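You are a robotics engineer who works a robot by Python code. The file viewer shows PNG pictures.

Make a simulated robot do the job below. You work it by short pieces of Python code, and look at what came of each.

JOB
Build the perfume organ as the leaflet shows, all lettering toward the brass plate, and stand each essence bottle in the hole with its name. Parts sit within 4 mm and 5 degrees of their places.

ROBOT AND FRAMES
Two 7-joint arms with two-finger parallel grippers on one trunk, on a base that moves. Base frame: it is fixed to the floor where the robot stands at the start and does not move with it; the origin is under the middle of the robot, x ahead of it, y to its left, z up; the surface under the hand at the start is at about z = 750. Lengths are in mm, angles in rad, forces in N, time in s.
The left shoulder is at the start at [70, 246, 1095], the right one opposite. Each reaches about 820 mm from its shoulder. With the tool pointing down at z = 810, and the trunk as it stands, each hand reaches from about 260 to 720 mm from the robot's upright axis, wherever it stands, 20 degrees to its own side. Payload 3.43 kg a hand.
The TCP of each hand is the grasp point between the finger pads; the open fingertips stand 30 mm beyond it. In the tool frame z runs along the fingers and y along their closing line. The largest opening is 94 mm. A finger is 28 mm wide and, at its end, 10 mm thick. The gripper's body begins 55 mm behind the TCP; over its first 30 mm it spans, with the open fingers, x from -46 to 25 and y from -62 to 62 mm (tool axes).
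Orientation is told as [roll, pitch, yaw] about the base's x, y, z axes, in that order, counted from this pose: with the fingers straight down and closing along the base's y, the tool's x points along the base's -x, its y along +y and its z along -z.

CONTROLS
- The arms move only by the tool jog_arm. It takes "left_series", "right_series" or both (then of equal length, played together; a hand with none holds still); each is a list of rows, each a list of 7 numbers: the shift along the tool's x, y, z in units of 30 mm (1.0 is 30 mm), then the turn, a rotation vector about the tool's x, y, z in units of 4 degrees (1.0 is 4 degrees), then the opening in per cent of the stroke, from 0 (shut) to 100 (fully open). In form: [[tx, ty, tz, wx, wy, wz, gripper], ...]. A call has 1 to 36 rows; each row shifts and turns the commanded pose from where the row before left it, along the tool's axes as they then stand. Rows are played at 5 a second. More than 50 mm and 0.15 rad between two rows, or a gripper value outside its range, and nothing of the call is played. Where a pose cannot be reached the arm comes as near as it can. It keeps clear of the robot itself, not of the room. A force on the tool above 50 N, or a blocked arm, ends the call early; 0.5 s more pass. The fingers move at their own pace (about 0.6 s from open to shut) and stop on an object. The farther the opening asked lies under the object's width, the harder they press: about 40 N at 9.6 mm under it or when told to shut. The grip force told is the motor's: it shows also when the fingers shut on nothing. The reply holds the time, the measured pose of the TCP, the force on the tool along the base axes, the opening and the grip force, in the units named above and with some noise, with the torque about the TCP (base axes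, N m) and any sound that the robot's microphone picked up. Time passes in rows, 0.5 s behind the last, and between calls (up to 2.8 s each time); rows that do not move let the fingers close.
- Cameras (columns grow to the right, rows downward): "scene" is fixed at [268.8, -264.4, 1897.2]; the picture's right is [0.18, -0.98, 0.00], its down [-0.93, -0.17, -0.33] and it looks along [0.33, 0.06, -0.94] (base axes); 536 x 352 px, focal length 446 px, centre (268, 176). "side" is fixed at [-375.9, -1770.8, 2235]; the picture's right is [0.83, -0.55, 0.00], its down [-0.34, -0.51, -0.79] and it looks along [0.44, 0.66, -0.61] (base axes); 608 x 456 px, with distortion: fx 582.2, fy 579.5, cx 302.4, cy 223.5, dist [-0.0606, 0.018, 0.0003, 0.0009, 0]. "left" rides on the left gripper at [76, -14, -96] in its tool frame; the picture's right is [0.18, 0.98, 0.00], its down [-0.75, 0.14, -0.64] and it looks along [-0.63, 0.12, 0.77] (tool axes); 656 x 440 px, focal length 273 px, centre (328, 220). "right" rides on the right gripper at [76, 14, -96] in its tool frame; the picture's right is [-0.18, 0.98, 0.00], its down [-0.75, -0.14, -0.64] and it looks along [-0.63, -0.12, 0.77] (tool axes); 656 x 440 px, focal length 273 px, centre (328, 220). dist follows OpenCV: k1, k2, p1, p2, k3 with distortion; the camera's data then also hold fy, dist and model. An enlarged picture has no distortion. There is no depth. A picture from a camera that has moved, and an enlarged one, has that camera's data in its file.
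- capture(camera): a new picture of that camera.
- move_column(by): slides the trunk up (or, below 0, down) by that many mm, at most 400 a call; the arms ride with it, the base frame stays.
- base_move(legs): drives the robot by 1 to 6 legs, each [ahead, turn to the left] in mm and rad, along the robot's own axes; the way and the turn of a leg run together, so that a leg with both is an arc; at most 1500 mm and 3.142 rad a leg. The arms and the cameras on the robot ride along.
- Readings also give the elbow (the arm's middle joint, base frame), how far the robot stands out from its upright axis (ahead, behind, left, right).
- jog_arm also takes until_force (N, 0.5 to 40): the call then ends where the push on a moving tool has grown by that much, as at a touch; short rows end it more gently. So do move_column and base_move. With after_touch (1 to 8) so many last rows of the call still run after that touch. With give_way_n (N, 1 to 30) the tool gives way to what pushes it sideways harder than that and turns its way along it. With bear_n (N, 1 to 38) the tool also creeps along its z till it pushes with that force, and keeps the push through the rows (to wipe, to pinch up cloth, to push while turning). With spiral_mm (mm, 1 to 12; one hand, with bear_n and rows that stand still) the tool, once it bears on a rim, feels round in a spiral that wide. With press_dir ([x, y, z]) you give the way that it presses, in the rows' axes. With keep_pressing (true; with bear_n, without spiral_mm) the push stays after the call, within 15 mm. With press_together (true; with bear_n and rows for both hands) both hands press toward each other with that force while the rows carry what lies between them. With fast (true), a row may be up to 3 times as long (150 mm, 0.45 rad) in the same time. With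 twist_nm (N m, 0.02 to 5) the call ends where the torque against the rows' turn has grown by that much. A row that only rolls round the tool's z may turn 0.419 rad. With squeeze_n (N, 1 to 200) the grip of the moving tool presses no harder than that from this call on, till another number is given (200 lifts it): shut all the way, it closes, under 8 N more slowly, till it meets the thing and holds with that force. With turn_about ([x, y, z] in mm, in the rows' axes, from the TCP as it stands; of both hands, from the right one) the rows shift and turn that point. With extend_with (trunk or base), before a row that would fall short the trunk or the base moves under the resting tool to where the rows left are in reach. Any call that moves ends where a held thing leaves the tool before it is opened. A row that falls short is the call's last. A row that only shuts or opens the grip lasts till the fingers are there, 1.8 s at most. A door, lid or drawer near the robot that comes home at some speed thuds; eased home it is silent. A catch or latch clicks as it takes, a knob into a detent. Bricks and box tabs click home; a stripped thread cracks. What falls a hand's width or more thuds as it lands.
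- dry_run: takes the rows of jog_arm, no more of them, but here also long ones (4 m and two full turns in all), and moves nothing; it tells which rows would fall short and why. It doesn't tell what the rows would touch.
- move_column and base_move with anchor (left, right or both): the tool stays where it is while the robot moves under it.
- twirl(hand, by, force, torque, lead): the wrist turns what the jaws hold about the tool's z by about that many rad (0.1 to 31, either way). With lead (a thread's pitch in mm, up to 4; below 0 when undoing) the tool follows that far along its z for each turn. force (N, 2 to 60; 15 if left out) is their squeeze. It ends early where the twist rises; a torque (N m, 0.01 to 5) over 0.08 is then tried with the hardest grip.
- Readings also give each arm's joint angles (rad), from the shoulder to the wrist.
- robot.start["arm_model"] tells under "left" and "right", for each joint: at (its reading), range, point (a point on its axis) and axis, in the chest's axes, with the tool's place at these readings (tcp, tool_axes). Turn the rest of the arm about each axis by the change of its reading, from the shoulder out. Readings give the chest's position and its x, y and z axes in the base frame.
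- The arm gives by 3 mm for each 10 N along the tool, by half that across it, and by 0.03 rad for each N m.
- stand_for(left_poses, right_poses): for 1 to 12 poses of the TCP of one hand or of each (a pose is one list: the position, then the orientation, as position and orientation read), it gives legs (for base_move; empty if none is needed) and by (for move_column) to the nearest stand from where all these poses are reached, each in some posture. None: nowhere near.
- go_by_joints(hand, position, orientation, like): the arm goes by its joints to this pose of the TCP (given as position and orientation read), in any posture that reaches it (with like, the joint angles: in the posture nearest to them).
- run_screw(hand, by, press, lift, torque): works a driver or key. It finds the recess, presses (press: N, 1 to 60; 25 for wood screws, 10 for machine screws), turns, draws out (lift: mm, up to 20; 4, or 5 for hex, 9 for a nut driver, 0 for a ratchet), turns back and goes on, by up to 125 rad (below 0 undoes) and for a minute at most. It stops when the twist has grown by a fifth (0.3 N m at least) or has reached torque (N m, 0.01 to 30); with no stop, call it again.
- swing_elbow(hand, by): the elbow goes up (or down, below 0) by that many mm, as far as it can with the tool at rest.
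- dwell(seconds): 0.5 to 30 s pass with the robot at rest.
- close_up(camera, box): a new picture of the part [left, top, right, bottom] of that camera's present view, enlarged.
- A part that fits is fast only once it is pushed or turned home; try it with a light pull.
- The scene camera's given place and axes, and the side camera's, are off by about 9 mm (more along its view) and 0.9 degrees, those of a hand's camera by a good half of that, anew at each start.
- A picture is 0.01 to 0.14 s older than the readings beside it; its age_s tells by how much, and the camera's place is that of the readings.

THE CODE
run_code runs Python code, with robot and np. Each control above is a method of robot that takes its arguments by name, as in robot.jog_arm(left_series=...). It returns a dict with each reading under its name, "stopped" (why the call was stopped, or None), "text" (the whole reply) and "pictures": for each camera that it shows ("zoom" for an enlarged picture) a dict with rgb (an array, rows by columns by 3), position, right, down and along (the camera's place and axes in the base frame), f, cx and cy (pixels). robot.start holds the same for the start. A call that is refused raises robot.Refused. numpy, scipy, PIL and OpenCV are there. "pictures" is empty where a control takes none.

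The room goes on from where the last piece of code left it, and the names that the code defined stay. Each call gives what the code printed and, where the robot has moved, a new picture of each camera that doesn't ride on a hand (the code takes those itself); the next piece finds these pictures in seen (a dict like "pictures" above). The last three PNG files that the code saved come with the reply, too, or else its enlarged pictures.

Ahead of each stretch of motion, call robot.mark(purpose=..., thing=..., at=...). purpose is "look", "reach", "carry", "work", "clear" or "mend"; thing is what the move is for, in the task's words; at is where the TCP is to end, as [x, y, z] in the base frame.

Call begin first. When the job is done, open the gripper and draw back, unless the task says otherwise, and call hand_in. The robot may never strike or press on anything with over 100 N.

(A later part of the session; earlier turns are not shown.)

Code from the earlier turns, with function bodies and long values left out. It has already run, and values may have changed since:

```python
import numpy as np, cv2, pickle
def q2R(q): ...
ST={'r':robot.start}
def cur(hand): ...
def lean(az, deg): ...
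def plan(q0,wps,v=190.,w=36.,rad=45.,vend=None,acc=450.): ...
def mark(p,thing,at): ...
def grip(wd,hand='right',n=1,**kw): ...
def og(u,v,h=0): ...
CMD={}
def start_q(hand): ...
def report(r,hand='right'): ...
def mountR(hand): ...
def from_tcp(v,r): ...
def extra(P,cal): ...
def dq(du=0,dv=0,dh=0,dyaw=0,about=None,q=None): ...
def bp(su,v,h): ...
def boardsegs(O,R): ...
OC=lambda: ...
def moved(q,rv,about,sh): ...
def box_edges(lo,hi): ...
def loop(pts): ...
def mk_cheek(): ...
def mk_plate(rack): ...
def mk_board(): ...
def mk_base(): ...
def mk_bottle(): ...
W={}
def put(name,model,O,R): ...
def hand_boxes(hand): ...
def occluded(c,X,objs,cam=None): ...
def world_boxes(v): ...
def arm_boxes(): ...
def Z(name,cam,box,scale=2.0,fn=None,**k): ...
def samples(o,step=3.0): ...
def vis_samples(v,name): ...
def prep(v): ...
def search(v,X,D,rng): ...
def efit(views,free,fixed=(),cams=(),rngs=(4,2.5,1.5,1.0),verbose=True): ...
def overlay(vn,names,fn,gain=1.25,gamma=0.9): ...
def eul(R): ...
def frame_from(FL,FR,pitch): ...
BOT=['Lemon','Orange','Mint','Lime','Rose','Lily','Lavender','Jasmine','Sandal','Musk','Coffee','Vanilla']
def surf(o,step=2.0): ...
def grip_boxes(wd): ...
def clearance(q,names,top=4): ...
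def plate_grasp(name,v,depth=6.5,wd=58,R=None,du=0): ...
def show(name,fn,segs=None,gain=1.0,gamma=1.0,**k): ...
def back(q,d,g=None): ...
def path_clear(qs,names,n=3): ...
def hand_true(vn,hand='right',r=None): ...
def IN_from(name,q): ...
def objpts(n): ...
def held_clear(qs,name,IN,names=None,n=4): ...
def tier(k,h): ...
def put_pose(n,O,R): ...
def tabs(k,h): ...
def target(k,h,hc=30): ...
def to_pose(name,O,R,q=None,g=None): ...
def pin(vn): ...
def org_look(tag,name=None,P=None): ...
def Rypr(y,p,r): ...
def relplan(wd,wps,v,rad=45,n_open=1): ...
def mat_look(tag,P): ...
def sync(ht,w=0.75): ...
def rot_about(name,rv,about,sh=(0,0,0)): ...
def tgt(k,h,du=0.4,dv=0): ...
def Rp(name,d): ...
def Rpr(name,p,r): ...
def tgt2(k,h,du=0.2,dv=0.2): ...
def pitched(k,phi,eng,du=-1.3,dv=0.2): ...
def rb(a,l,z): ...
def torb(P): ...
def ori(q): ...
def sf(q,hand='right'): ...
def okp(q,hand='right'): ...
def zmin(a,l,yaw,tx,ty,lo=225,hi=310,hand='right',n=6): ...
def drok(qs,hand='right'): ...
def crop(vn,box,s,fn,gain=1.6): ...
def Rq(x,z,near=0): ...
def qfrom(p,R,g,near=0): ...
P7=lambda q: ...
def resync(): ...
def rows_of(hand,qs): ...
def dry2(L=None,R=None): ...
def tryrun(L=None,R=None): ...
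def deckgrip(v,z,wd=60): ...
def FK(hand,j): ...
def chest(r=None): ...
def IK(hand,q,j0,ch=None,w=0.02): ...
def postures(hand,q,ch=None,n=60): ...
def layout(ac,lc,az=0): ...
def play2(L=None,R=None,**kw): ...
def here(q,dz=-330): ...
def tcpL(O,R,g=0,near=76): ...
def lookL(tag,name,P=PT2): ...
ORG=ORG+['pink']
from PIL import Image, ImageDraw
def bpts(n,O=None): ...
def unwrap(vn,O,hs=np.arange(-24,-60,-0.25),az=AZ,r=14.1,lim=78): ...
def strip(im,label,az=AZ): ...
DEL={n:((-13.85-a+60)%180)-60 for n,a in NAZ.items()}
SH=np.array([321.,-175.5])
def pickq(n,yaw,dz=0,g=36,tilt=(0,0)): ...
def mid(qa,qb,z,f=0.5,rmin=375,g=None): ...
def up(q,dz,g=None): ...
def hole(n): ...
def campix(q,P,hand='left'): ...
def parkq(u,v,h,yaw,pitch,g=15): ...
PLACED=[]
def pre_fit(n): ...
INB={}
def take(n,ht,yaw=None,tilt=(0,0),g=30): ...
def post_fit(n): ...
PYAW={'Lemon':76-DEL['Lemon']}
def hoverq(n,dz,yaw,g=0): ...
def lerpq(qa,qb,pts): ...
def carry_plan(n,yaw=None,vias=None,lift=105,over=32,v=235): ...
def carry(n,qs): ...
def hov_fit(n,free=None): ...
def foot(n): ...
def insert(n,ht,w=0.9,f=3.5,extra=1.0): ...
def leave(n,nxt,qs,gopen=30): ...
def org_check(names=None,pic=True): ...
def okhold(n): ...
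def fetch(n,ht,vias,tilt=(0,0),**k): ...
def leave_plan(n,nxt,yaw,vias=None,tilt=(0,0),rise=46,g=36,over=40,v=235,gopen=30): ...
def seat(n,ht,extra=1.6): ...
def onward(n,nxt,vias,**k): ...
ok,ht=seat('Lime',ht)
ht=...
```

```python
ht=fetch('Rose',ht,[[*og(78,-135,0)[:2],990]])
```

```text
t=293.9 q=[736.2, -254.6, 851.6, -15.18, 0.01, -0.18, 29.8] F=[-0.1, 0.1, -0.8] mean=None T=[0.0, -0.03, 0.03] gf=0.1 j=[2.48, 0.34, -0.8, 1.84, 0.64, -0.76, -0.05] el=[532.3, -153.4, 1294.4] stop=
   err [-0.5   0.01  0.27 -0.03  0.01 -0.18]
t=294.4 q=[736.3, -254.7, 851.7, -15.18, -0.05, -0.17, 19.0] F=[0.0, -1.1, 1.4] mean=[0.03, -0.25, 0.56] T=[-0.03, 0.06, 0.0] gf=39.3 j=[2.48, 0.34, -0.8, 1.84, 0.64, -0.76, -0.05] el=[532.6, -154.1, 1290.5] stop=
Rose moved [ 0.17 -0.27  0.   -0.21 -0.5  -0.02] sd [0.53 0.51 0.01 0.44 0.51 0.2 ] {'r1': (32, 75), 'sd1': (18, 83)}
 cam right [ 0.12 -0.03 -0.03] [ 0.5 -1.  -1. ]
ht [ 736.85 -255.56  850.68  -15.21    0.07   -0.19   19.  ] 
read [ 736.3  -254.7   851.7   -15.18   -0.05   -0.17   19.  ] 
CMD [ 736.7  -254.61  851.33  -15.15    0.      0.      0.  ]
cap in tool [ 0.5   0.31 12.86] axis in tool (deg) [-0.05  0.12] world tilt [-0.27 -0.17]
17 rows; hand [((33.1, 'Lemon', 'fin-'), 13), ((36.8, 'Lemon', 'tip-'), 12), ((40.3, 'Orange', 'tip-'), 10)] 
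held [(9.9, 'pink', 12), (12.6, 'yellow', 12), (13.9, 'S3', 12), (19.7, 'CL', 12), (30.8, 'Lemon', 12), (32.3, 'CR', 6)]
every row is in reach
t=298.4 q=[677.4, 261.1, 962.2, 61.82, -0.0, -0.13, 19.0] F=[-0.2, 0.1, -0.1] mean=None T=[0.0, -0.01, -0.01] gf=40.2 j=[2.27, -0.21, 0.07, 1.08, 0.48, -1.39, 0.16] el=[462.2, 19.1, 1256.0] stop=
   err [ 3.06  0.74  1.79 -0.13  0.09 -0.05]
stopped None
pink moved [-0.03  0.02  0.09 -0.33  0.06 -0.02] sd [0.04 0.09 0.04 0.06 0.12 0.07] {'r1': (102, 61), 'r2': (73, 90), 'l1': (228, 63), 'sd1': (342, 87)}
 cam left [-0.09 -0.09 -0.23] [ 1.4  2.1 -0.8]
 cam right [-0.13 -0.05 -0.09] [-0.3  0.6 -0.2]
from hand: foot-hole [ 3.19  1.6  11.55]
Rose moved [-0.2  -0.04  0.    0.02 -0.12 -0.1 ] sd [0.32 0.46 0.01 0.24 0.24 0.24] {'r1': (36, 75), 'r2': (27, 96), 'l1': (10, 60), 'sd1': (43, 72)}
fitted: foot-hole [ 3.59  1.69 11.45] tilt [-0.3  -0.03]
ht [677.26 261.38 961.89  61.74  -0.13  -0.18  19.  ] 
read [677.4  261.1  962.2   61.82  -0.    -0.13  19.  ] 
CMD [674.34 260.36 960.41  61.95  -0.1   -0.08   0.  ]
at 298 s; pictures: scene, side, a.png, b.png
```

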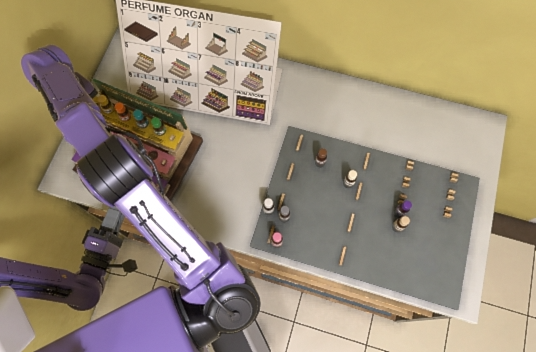

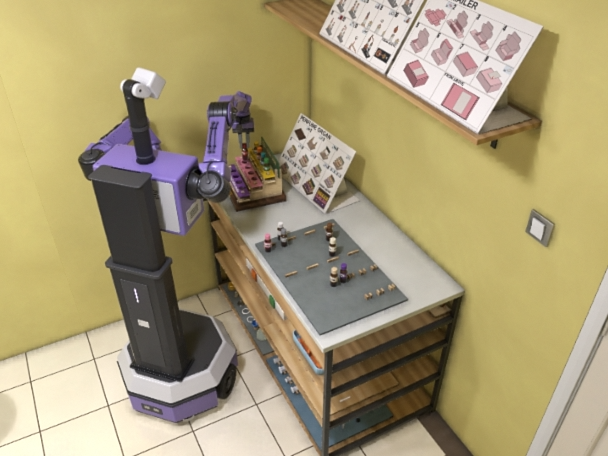

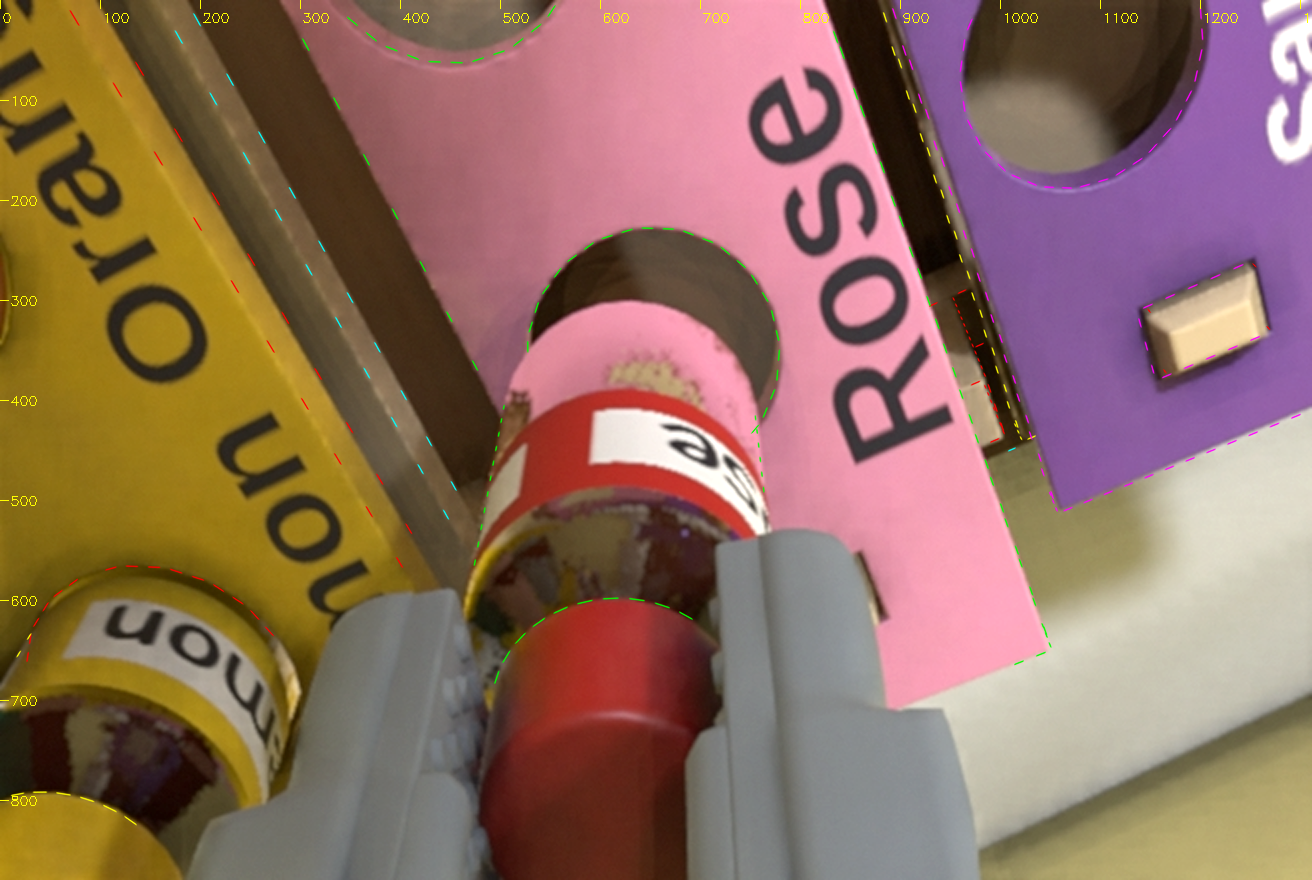

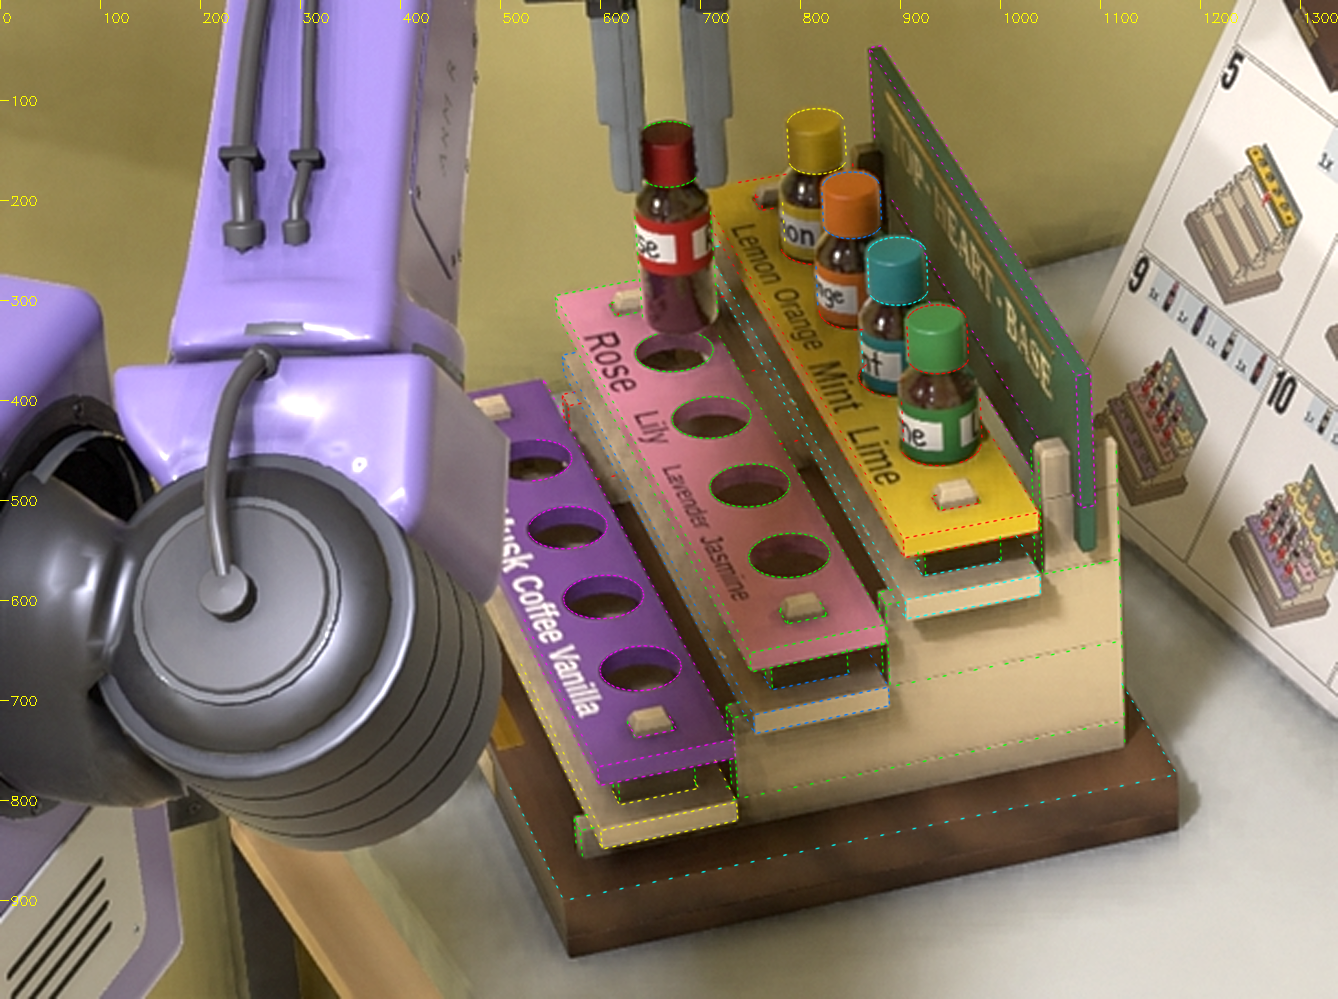

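```python
ok,ht=seat('Rose',ht)
print(ST['r']['stands out'],ST['r']['trunk travel left (down, up)'],ST['r']['robot x, y, heading'],chest())
print(lean(0,20),lean(90,20), q2R(np.array([0,0,0,0,*lean(0,20),0]))[:,2])
for n in ('Lily','Jasmine','Musk'):
    for tl in (0,15,25):
        d=W[n]['O'][:2]-SH;az=np.degrees(np.arctan2(d[1],d[0]))
        q=pickq(n,az,0,36,lean(az+180,tl))
        print(n,round(az),tl,q2R(q)[:,2].round(2),np.linalg.norm(back(q,190)[:3]-[*SH,1094]).round(0))
```

```text
t=301.1 q=[673.0, 260.7, 924.5, 61.76, -0.14, 0.47, 19.0] F=[-0.2, -1.0, 0.9] mean=None T=[-0.05, 0.04, -0.01] gf=39.8 j=[2.21, -0.22, 0.06, 1.1, 0.46, -1.3, 0.13] el=[470.1, 26.3, 1241.0] stop=
   err [-0.85  0.17  1.96  0.01 -0.05  0.34]
stopped None
pink moved [-0.02  0.01 -0.01 -0.01  0.16  0.07] sd [0.04 0.09 0.04 0.06 0.12 0.07] {'r1': (103, 82), 'r2': (73, 95), 'l1': (222, 64), 'sd1': (315, 88)}
 cam right [ 0.11 -0.16 -0.02] [ 1.3  1.  -1.7]
 cam left [-0.05 -0.05 -0.22] [ 1.3  1.9 -0.7]
from hand: foot-hole [  0.06   1.34 -27.48]
Rose moved [-0.09  0.21  0.   -0.12  0.08  0.34] sd [0.49 0.49 0.01 0.28 0.28 0.28] {'r1': (19, 94), 'r2': (12, 100), 'l1': (7, 100), 'sd1': (31, 77)}
fitted: foot-hole [  0.11   0.92 -27.15] tilt [0.09 0.2 ]
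ht [674.55 261.88 923.    61.75  -0.03   0.3   19.  ] 
read [673.   260.7  924.5   61.76  -0.14   0.47  19.  ] 
CMD [673.85 260.53 922.54  61.76  -0.09   0.13   0.  ]
SEATED
[677.0, 272.0, 314.0, 311.0] [-675.0, 165.0] [114.6, -25.1, 0.665] (array([ 112.2,  -24.1, 1095.1]), array([[ 0.7851, -0.6193,  0.    ],
       [ 0.6193,  0.7851,  0.    ],
       [ 0.    ,  0.    ,  1.    ]]))
[np.float64(-0.0), np.float64(20.0)] [np.float64(-20.0), np.float64(1.2246467991473533e-15)] [-0.34202014  0.         -0.93969262]
Lily -5 0 [ 0.  0. -1.] 260.0
Lily -5 15 [ 0.26 -0.02 -0.97] 209.0
Lily -5 25 [ 0.42 -0.04 -0.91] 180.0
Jasmine -19 0 [ 0.  0. -1.] 190.0
Jasmine -19 15 [ 0.24 -0.08 -0.97] 141.0
Jasmine -19 25 [ 0.4  -0.14 -0.91] 118.0
Musk -15 0 [ 0.  0. -1.] 256.0
Musk -15 15 [ 0.25 -0.07 -0.97] 205.0
Musk -15 25 [ 0.41 -0.11 -0.91] 177.0
at 301 s; pictures: scene, side, a.png
```

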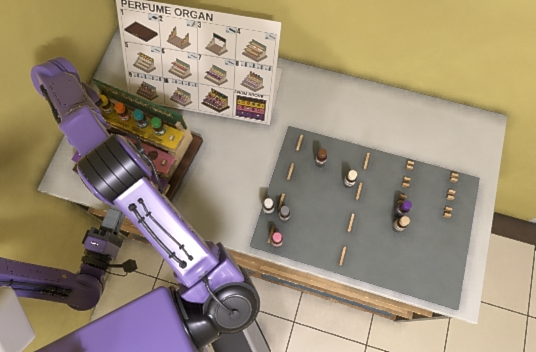

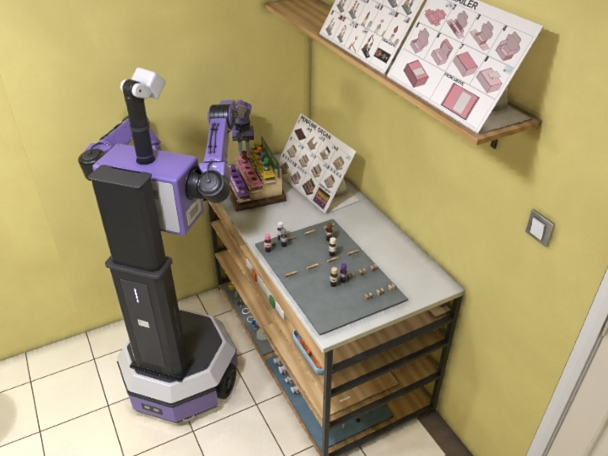

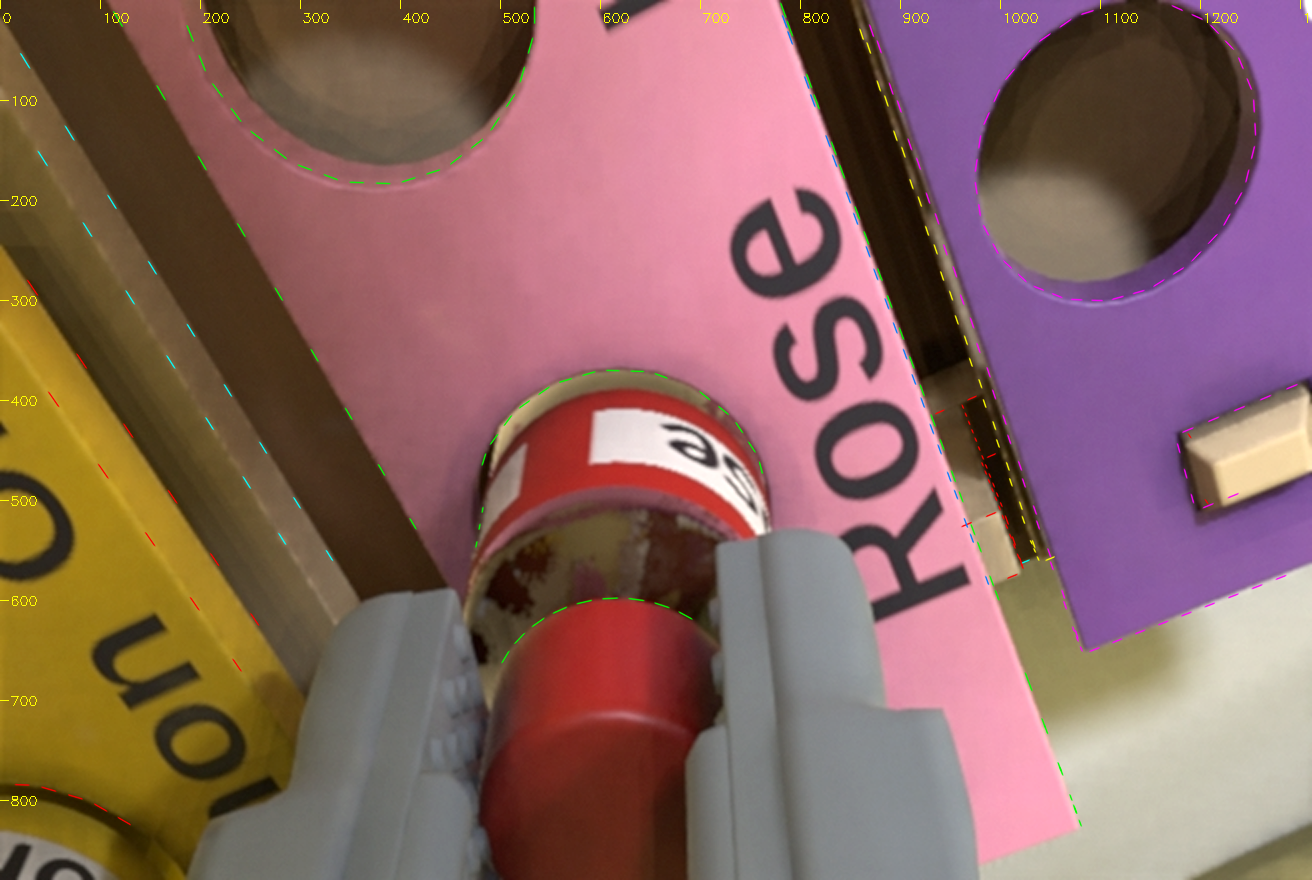

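```python
c,Rc=chest();j0=np.array(ST['r']['right_joint angles'])
for j4 in (2.0,2.2,2.3,2.4,2.5):
    j=j0.copy();j[3]=j4;P=FK('right',j)[2];print(j4,np.linalg.norm(P[5]-P[1]).round(0),end='; ')
print()
def track(qs,ch,j=j0):
    out=[]
    for q in qs:
        j,e=IK('right',q,j,ch=ch);out.append(np.r_[j,e,ch[0]+ch[1]@FK('right',j)[2][3]])
    return np.array(out)
for dzc in (160,):
    ch=(c+[0,0,dzc],Rc)
    q0=up(start_q('right'),dzc)
    for n,yaw,tl in (('Lily',-10,0),('Jasmine',-40,0),('Musk',-10,0)):
        qp=pickq(n,yaw,0);b=up(qp,60)
        qs=plan(q0,lerpq(q0,b,[[625,45,1010],[615,-130,950]])+[b,qp],v=235,w=38,rad=30)
        T=track(qs,ch);print(n);print(T[::2].round(2));print(T[-1].round(2))
    jl=np.array(ST['r']['left_joint angles'])
    for d in (40,80,120,160):
        jl,e=IK('left',cur('left'),jl,ch=(c+[0,0,d],Rc));print('L',d,jl.round(2),round(e,4),(c+[0,0,d]+Rc@FK('left',jl)[2][3]).round(0))
```

```text
2.0 389.0; 2.2 338.0; 2.3 312.0; 2.4 284.0; 2.5 257.0; 
Lily
[[   2.24   -0.22    0.06    1.16    0.46   -1.26    0.12    0.    467.72   25.72 1406.16]
 [   2.38   -0.2     0.02    1.49    0.45   -1.03    0.1     0.    453.42    6.84 1439.64]
 [   2.49   -0.17   -0.04    1.83    0.46   -0.78    0.07    0.    444.8   -15.97 1464.94]
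 [   2.53   -0.08   -0.14    2.08    0.47   -0.56    0.01    0.    455.46  -41.24 1475.56]
 [   2.52    0.08   -0.29    2.22    0.45   -0.37   -0.08    0.    488.94  -79.31 1472.01]
 [   2.5     0.31   -0.46    2.3     0.41   -0.18   -0.19    0.    526.25 -137.9  1456.81]
 [   2.41    0.59   -0.53    2.29    0.31    0.07   -0.28    0.    563.85 -203.53 1410.57]
 [   2.28    0.68   -0.45    2.22    0.29    0.14   -0.3     0.    581.32 -211.57 1376.68]]
[   2.28    0.68   -0.45    2.22    0.29    0.14   -0.3     0.    581.32 -211.57 1376.68]
Jasmine
[[   2.24   -0.22    0.06    1.16    0.46   -1.26    0.12    0.    467.47   25.66 1406.49]
 [   2.38   -0.21    0.01    1.5     0.46   -1.03    0.13    0.    451.59    7.47 1440.33]
 [   2.49   -0.18   -0.05    1.83    0.49   -0.79    0.14    0.    441.77  -12.24 1463.87]
 [   2.53   -0.12   -0.14    2.07    0.52   -0.58    0.12    0.    450.14  -33.94 1474.26]
 [   2.51    0.03   -0.28    2.21    0.54   -0.4     0.06    0.    481.91  -67.45 1471.88]
 [   2.5     0.24   -0.44    2.3     0.53   -0.22   -0.02    0.    517.05 -120.09 1461.99]
 [   2.58    0.48   -0.6     2.47    0.46    0.06   -0.09    0.    531.58 -196.56 1453.27]
 [   2.66    0.83   -0.83    2.5     0.25    0.35   -0.14    0.    540.16 -290.99 1404.77]
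 [   2.54    0.97   -0.74    2.41    0.22    0.43   -0.19    0.    554.17 -308.26 1363.16]]
[   2.54    0.97   -0.74    2.41    0.22    0.43   -0.19    0.    554.17 -308.26 1363.16]
Musk
[[   2.24   -0.22    0.06    1.16    0.46   -1.26    0.12    0.    467.79   25.73 1406.08]
 [   2.38   -0.2     0.02    1.49    0.45   -1.04    0.09    0.    454.04    6.71 1439.31]
 [   2.49   -0.16   -0.04    1.83    0.45   -0.79    0.05    0.    445.84  -16.64 1464.82]
 [   2.53   -0.08   -0.13    2.08    0.45   -0.57   -0.02    0.    456.06  -42.26 1475.81]
 [   2.52    0.08   -0.28    2.22    0.43   -0.37   -0.12    0.    488.52  -79.87 1472.58]
 [   2.51    0.3    -0.47    2.29    0.38   -0.2    -0.23    0.    523.2  -137.26 1459.79]
 [   2.57    0.56   -0.69    2.36    0.28   -0.01   -0.34    0.    539.43 -215.43 1441.3 ]
 [   2.42    0.78   -0.64    2.25    0.22    0.13   -0.4     0.    567.72 -253.04 1385.09]]
[   2.39    0.8    -0.61    2.23    0.21    0.15   -0.41    0.    571.29 -255.19 1376.62]
L 40 [ 1.63 -0.01  0.6   2.   -1.13  1.8   0.33] 0.0001 [ 255.  376. 1129.]
L 80 [ 1.52 -0.05  0.55  1.88 -1.18  1.81  0.35] 0.0 [ 258.  366. 1136.]
L 120 [ 1.41 -0.08  0.51  1.74 -1.22  1.81  0.39] 0.0001 [ 258.  355. 1144.]
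L 160 [ 1.29 -0.12  0.46  1.59 -1.25  1.8   0.44] 0.0001 [ 254.  342. 1151.]
at 301 s; pictures: none, as the robot has not moved
```

```python
mark('clear','Rose bottle',up(start_q('right'),160)[:3])
grip(30);CMD['right'][6]=30;PLACED.append('Rose')
b0=cur('right').copy();l0=cur('left').copy()
r=robot.move_column(by=160,anchor='left');ST['r']=r
print(r['text'])
CMD['right'][:6]+=(cur('right')-b0)[:6];CMD['left'][:6]+=(cur('left')-l0)[:6]
print(cur('right'),CMD['right'],cur('left'),l0)
org_check()
PYAW['Lily']=62-DEL['Lily']
q0=start_q('right');qp=pickq('Lily',PYAW['Lily'],28);b=up(qp,32)
qs=plan(q0,lerpq(q0,b,[[625,45,1010],[615,-120,950]])+[b,qp],v=235,w=38,rad=30)
print(np.array(qs).round(0));print(path_clear(qs,list(W),4));print(tryrun(R=qs))
print(tryrun(R=list(qs)+list(plan(qp,[up(qp,-28),up(qp,40),np.r_[620,-110,960,qp[3]+20,0,0,0],np.r_[610,45,990,qp[3]+45,0,0,0]],v=200,w=38,rad=5))))
```

```text
t=301.7 q=[674.4, 261.0, 922.7, 61.82, -0.07, 0.36, 30.4] F=[1.2, 0.9, -0.8] mean=[-0.37, -0.32, 1.37] T=[0.03, 0.0, 0.0] gf=0.1 j=[2.21, -0.22, 0.06, 1.1, 0.46, -1.3, 0.12] el=[470.1, 26.3, 1241.0] stop=
clock: 304.6
left_position: [477.0, 157.2, 859.5]
left_orientation: [-1.571, 0.0, 1.472]
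left_ft_force: [0.4, 0.7, 0.8]
left_wrist_torque: [0.02, -0.02, 0.01]
left_grip_width: 14.9
left_finger_force: 0.1
left_joint angles: [1.297, -0.117, 0.459, 1.588, -1.248, 1.798, 0.45]
left_elbow: [251.9, 342.5, 1150.2]
right_position: [673.3, 261.8, 1081.8]
right_orientation: [0.005, 0.004, 1.079]
right_ft_force: [1.1, 0.4, 0.3]
right_wrist_torque: [0.08, -0.01, 0.03]
right_grip_width: 30.4
right_finger_force: 0.1
right_joint angles: [2.213, -0.227, 0.056, 1.103, 0.469, -1.299, 0.119]
right_elbow: [470.3, 26.8, 1399.1]
trunk travel left (down, up): [-835.0, 5.0]
robot x, y, heading: [114.7, -25.0, 0.665]
stands out: [676.0, 272.0, 309.0, 312.0]
chest position: [112.8, -24.3, 1253.1]
chest axes: [[0.7851, 0.6193, 0.0], [-0.6193, 0.7851, 0.0], [0.0, 0.0, 1.0]]
[ 673.3         261.8        1081.8          61.82157313   -0.06674145    0.3607495    30.4       ] [ 673.23923564  262.27689377 1081.96452704   61.74958488   -0.04748677    0.24910819   30.        ] [477.         157.2        859.5         84.33938744  -8.87836267 -89.57273772  14.9       ] [476.7        157.1        861.4         84.45400234  -8.87832618 -89.57274132  14.9       ]
CHECK Rose foot-hole [ -0.24   0.59 -27.29] tilt [-0.11  0.31]
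[[ 671.  254. 1079.   60.   -0.    0.   30.]
 [ 666.  229. 1071.   57.   -0.    0.   30.]
 [ 657.  189. 1058.   51.   -0.    0.   31.]
 [ 647.  146. 1043.   44.   -0.    0.   31.]
 [ 638.  102. 1029.   37.   -0.    0.   32.]
 [ 628.   59. 1014.   31.   -0.    0.   33.]
 [ 623.   15.  999.   24.   -0.    0.   33.]
 [ 621.  -29.  983.   17.   -0.    0.   34.]
 [ 618.  -73.  967.   11.   -0.    0.   34.]
 [ 613. -116.  951.    4.   -0.    0.   35.]
 [ 597. -156.  932.   -3.   -0.    0.   35.]
 [ 579. -189.  912.   -9.   -0.    0.   36.]
 [ 575. -198.  888.  -10.   -0.    0.   36.]
 [ 575. -198.  879.  -10.    0.    0.   36.]]
[((13.2, 'Musk', 'tip-'), 13), ((21.4, 'Musk', 'tip-'), 12), ((44.6, 'Lily', 'tip-'), 11), ((57.9, 'Lime', 'tip-'), 4)]
every row is in reach
every row is in reach
at 305 s; pictures: scene, side, 1191_zoom.png, 1193_zoom.png, 1194_zoom.png
```

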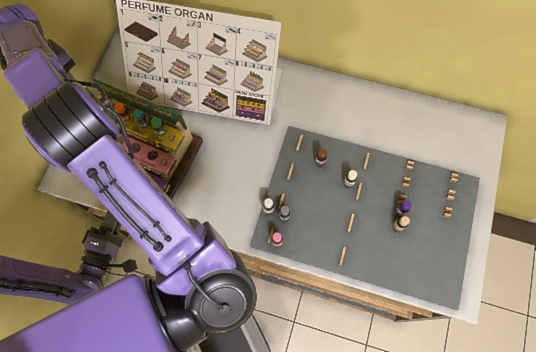

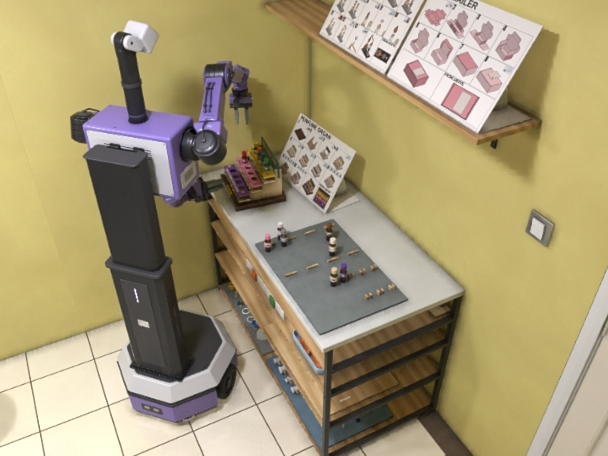

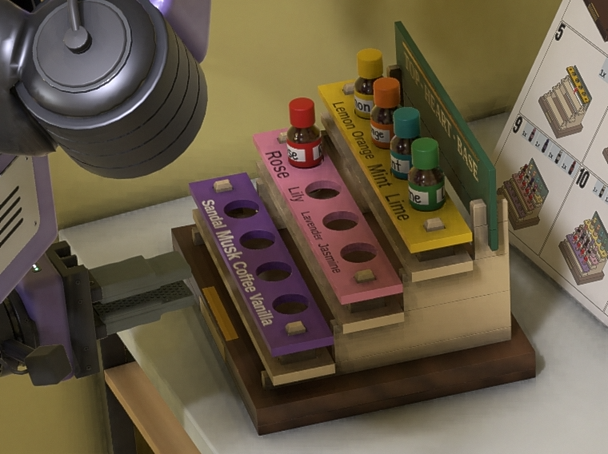

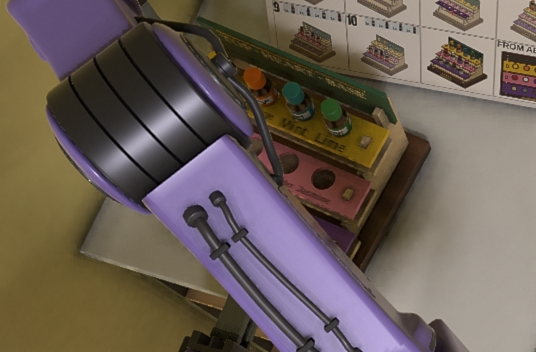

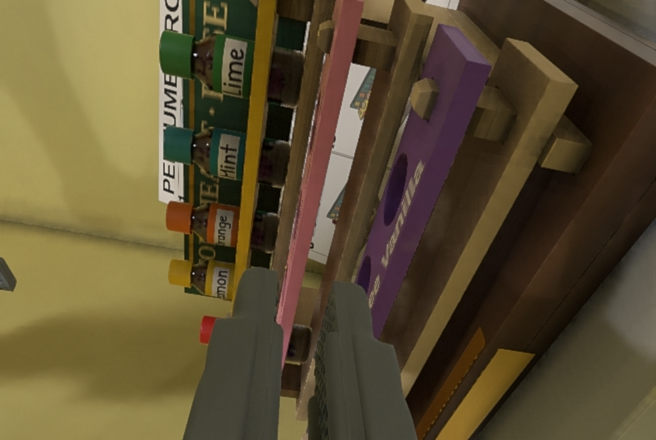

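```python
qp=pickq('Lily',PYAW['Lily'],28,33);b=up(qp,32)
qs=plan(q0,lerpq(q0,b,[[625,45,1010],[615,-120,950]])+[b,qp],v=235,w=38,rad=30)
mark('reach','Lily bottle',qp[:3]);r=play2(R=qs);print(r['stopped'])
ht=pre_fit('Lily')
overlay('r1',BOT,'a.png');overlay('sd1',BOT,'b.png')
Z('r3','right',[290,70,370,170],1.5)
im,a0=unwrap('r3',W['Lily']['O'],lim=85);Image.fromarray(strip(im,'Lily %.0f'%a0)).save('c.png')
```

```text
t=307.8 q=[576.2, -203.0, 879.8, -10.03, 0.25, 0.07, 32.2] F=[0.0, 0.0, -0.5] mean=None T=[0.0, 0.01, -0.02] gf=0.0 j=[2.4, 0.62, -0.54, 2.28, 0.29, 0.07, -0.27] el=[567.7, -209.0, 1403.4] stop=
   err [ 1.62 -4.82  0.59  0.12  0.25  0.07]
None
Lily moved [ 0.    0.   -0.   -0.46 -0.22  0.02] sd [0.01 0.01 0.01 0.2  0.2  0.22] {'r1': (61, 78), 'sd1': (32, 90)}
 cam right [-0.03  0.16 -0.04] [ 0.1  0.2 -2.8]
ht [ 575.98 -202.92  876.86  -10.07    0.22    0.23   32.2 ] 
read [ 576.2  -203.    879.8   -10.03    0.25    0.07   32.2 ] 
CMD [ 574.58 -198.18  879.21  -10.15    0.      0.     33.  ]
cap in tool [ 2.44  4.   39.14]
at 308 s; pictures: scene, side, a.png, b.png, c.png
```

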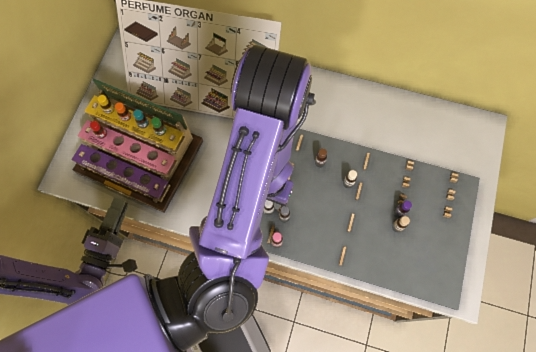

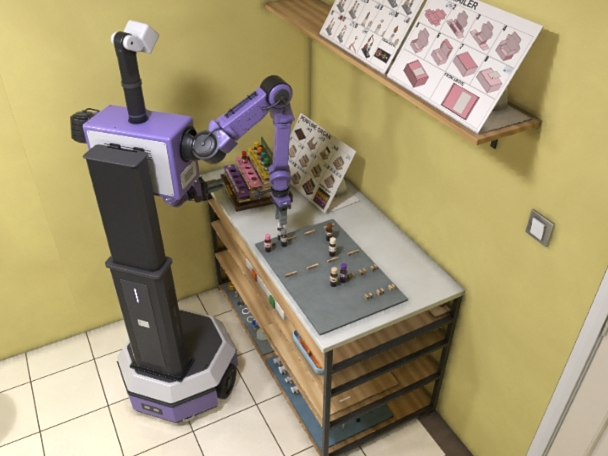

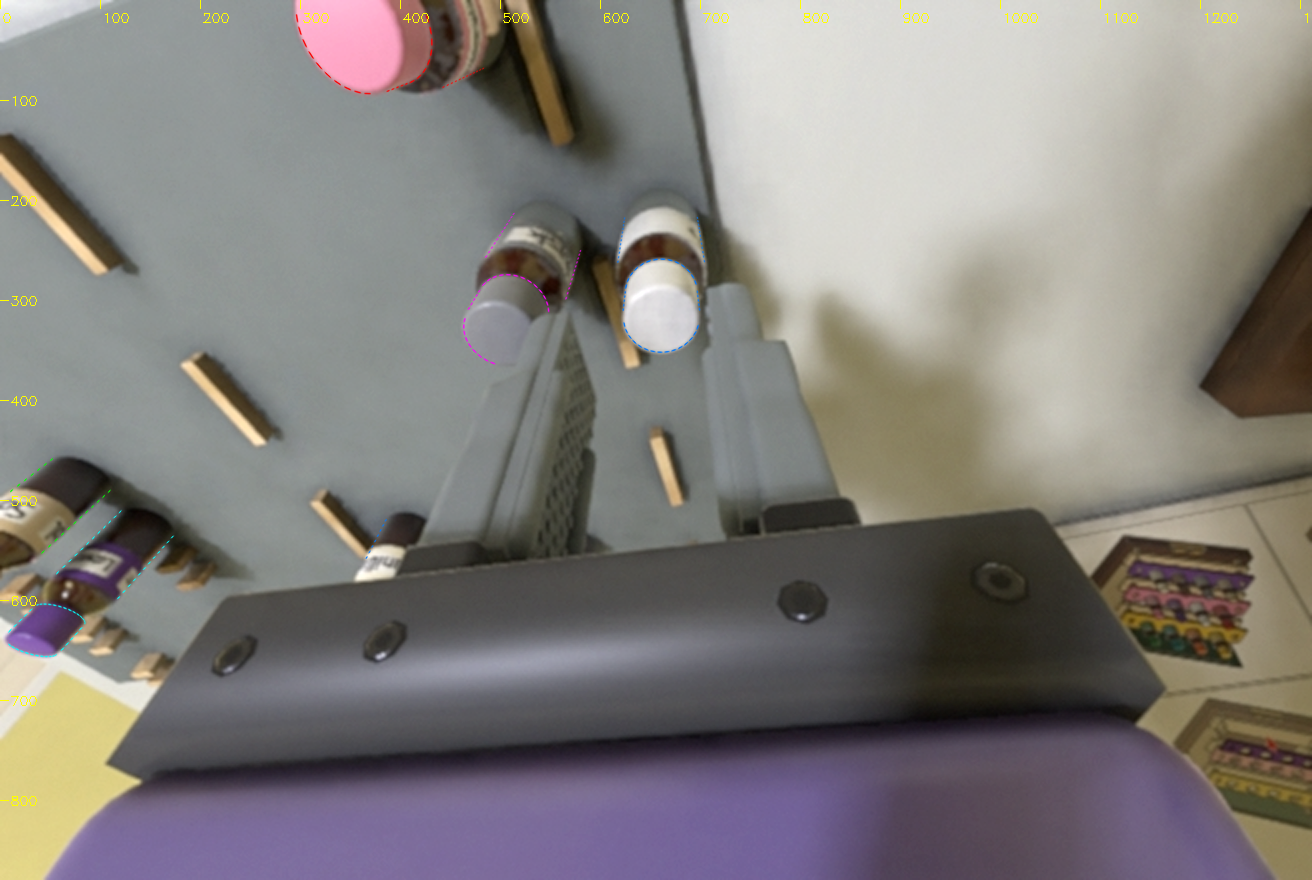

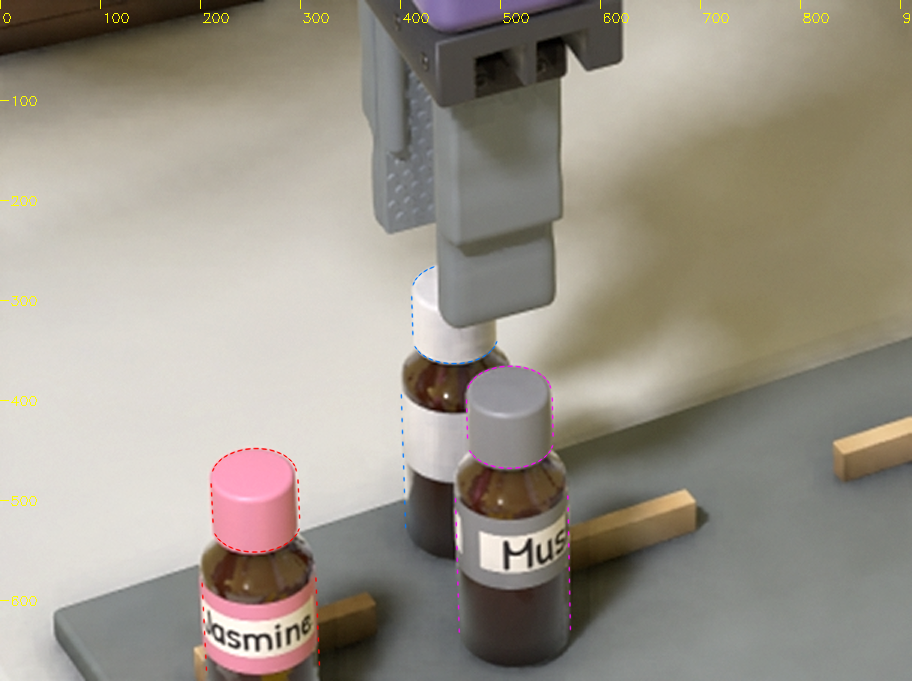

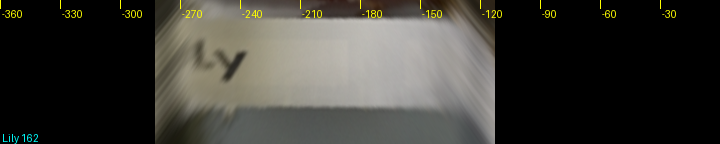

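```python
DEL['Lily']=68.2
def take(n,ht,yaw=None,tilt=(0,0),g=30):
    sync(ht,0.85)
    yaw=PYAW[n] if yaw is None else yaw
    q1=pickq(n,yaw,0,g,tilt);qm=q1.copy();qm[2]+=19;qm[6]=start_q('right')[6]
    qs=plan(start_q('right'),[qm,q1],v=60,w=20,rad=4)
    mark('reach',n+' bottle',q1[:3])
    r=play2(R=qs)
    r=grip(0);CMD['right'][6]=0
    return r
take('Lily',ht)
ht=post_fit('Lily');assert okhold('Lily')
sync(ht,0.8)
qs=carry_plan('Lily',vias=[[605,-110,955],[*og(78,-135,0)[:2],990]],lift=60);print(np.array(qs).round(0)[:,:4])
overlay('sd1',BOT,'a.png')
```

```text
t=308.9 q=[573.2, -197.0, 853.4, -10.08, 0.13, 0.09, 29.8] F=[-0.6, -0.8, 1.1] mean=None T=[0.01, -0.05, 0.01] gf=0.0 j=[2.29, 0.66, -0.45, 2.23, 0.27, 0.13, -0.28] el=[579.8, -208.7, 1383.4] stop=
   err [-0.93  1.4   2.16  0.07  0.13  0.09]
t=309.4 q=[573.2, -196.8, 853.4, -10.03, 0.13, 0.09, 19.3] F=[-0.8, -1.0, 0.0] mean=[-0.3, 0.07, 0.3] T=[0.03, 0.06, 0.02] gf=39.2 j=[2.29, 0.67, -0.45, 2.23, 0.27, 0.13, -0.28] el=[580.5, -212.1, 1379.0] stop=
Lily moved [-0.65 -1.02  0.    0.25  0.62 -0.01] sd [0.58 0.52 0.01 0.45 0.58 0.2 ] {'r1': (30, 66), 'sd1': (9, 55)}
 cam right [-0.28 -0.09  0.03] [ 0.6  0.3 -2.1]
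ht [ 573.98 -196.9   851.51  -10.     -0.15    0.01   19.3 ] 
read [ 573.2  -196.8   853.4   -10.03    0.13    0.09   19.3 ] 
CMD [ 574.13 -198.4   851.24  -10.15    0.      0.      0.  ]
cap in tool [-0.55 -0.76 13.79] axis in tool (deg) [-1.1  -0.31] world tilt [-1.02  0.65]
14 rows; hand [((32.3, 'Orange', 'fin-'), 10), ((36.1, 'Orange', 'tip-'), 9), ((40.5, 'Orange', 'tip-'), 8)] 
held [(9.9, 'pink', 9), (12.9, 'yellow', 9), (13.9, 'S3', 9), (22.8, 'Rose', 9), (29.2, 'Orange', 9), (30.7, 'CR', 4)]
every row is in reach
[[ 574. -197.  859.  -10.]
 [ 575. -196.  883.  -10.]
 [ 581. -178.  917.   -6.]
 [ 594. -142.  939.    0.]
 [ 603. -102.  955.    7.]
 [ 606.  -59.  966.   15.]
 [ 607.  -16.  974.   22.]
 [ 608.   28.  983.   29.]
 [ 614.   71.  988.   36.]
 [ 626.  114.  988.   43.]
 [ 640.  156.  986.   50.]
 [ 652.  193.  983.   56.]
 [ 659.  209.  969.   58.]
 [ 661.  212.  961.   58.]]
at 309 s; pictures: scene, side, a.png
```

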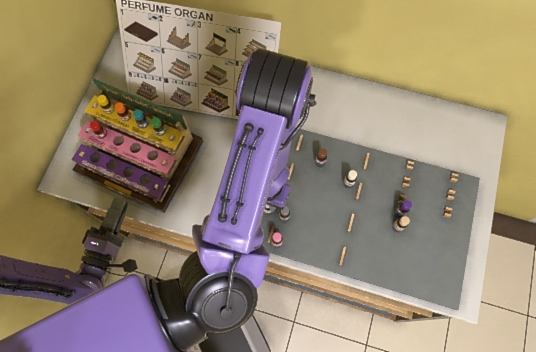

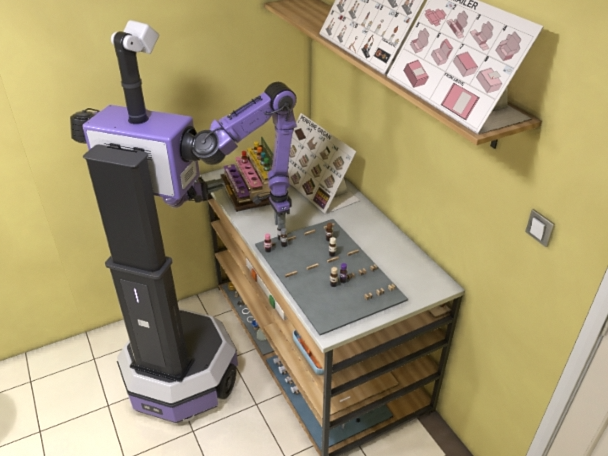

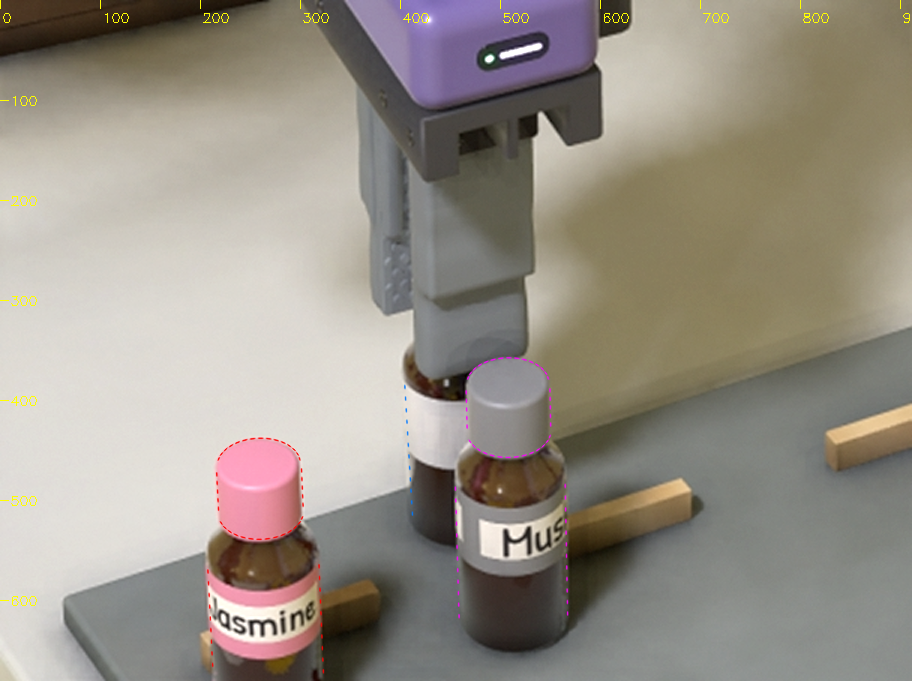

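```python
W['Lily']['R']=np.eye(3);l_,R_=IN_from('Lily',ht);INB['Lily']=(np.array([-0.4,-0.2,l_[2]]),R_)
qs=carry_plan('Lily',vias=[[605,-110,955],[*og(78,-135,0)[:2],990]],lift=60)
carry('Lily',qs)
ht=hov_fit('Lily')
overlay('r2',ORG+PLACED+['Lily'],'a.png');overlay('sd1',ORG+PLACED+['Lily'],'b.png')
```

```text
14 rows; hand [((32.0, 'Orange', 'fin-'), 10), ((35.4, 'Orange', 'tip-'), 9), ((39.8, 'Orange', 'tip-'), 8)] 
held [(9.9, 'pink', 9), (12.9, 'yellow', 9), (13.9, 'S3', 9), (22.8, 'Rose', 9), (29.2, 'Orange', 9), (30.7, 'CR', 4)]
every row is in reach
t=312.6 q=[662.7, 212.4, 964.6, 57.98, -0.09, -0.15, 19.3] F=[-0.5, -0.1, -1.3] mean=None T=[0.0, 0.0, 0.03] gf=39.8 j=[2.12, -0.21, 0.03, 1.34, 0.35, -0.89, 0.0] el=[482.7, 32.8, 1377.1] stop=
   err [ 1.33  0.87  3.34 -0.19 -0.03 -0.01]
stopped None
pink moved [-0.02 -0.01  0.02 -0.03 -0.16 -0.08] sd [0.04 0.09 0.04 0.06 0.12 0.07] {'r1': (124, 37), 'r2': (87, 81), 'l1': (217, 69), 'sd1': (292, 91)}
 cam left [-0.09 -0.12 -0.21] [ 1.2  2.1 -0.8]
 cam right [ 0.04  0.02 -0.  ] [ 0.   0.6 -1.2]
from hand: foot-hole [ 0.91  1.99 12.23]
Lily moved [-0.71  0.14  0.    0.57  0.19  0.  ] sd [0.29 0.46 0.01 0.28 0.28 0.28] {'r1': (34, 64), 'r2': (26, 100), 'l1': (26, 42), 'sd1': (41, 41)}
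fitted: foot-hole [ 1.75  2.25 12.24] tilt [-0.67  0.24]
ht [662.68 213.1  963.4   57.98  -0.05  -0.13  19.3 ] 
read [662.7  212.4  964.6   57.98  -0.09  -0.15  19.3 ] 
CMD [661.37 211.53 961.26  58.17  -0.06  -0.14   0.  ]
at 313 s; pictures: scene, side, a.png, b.png
```

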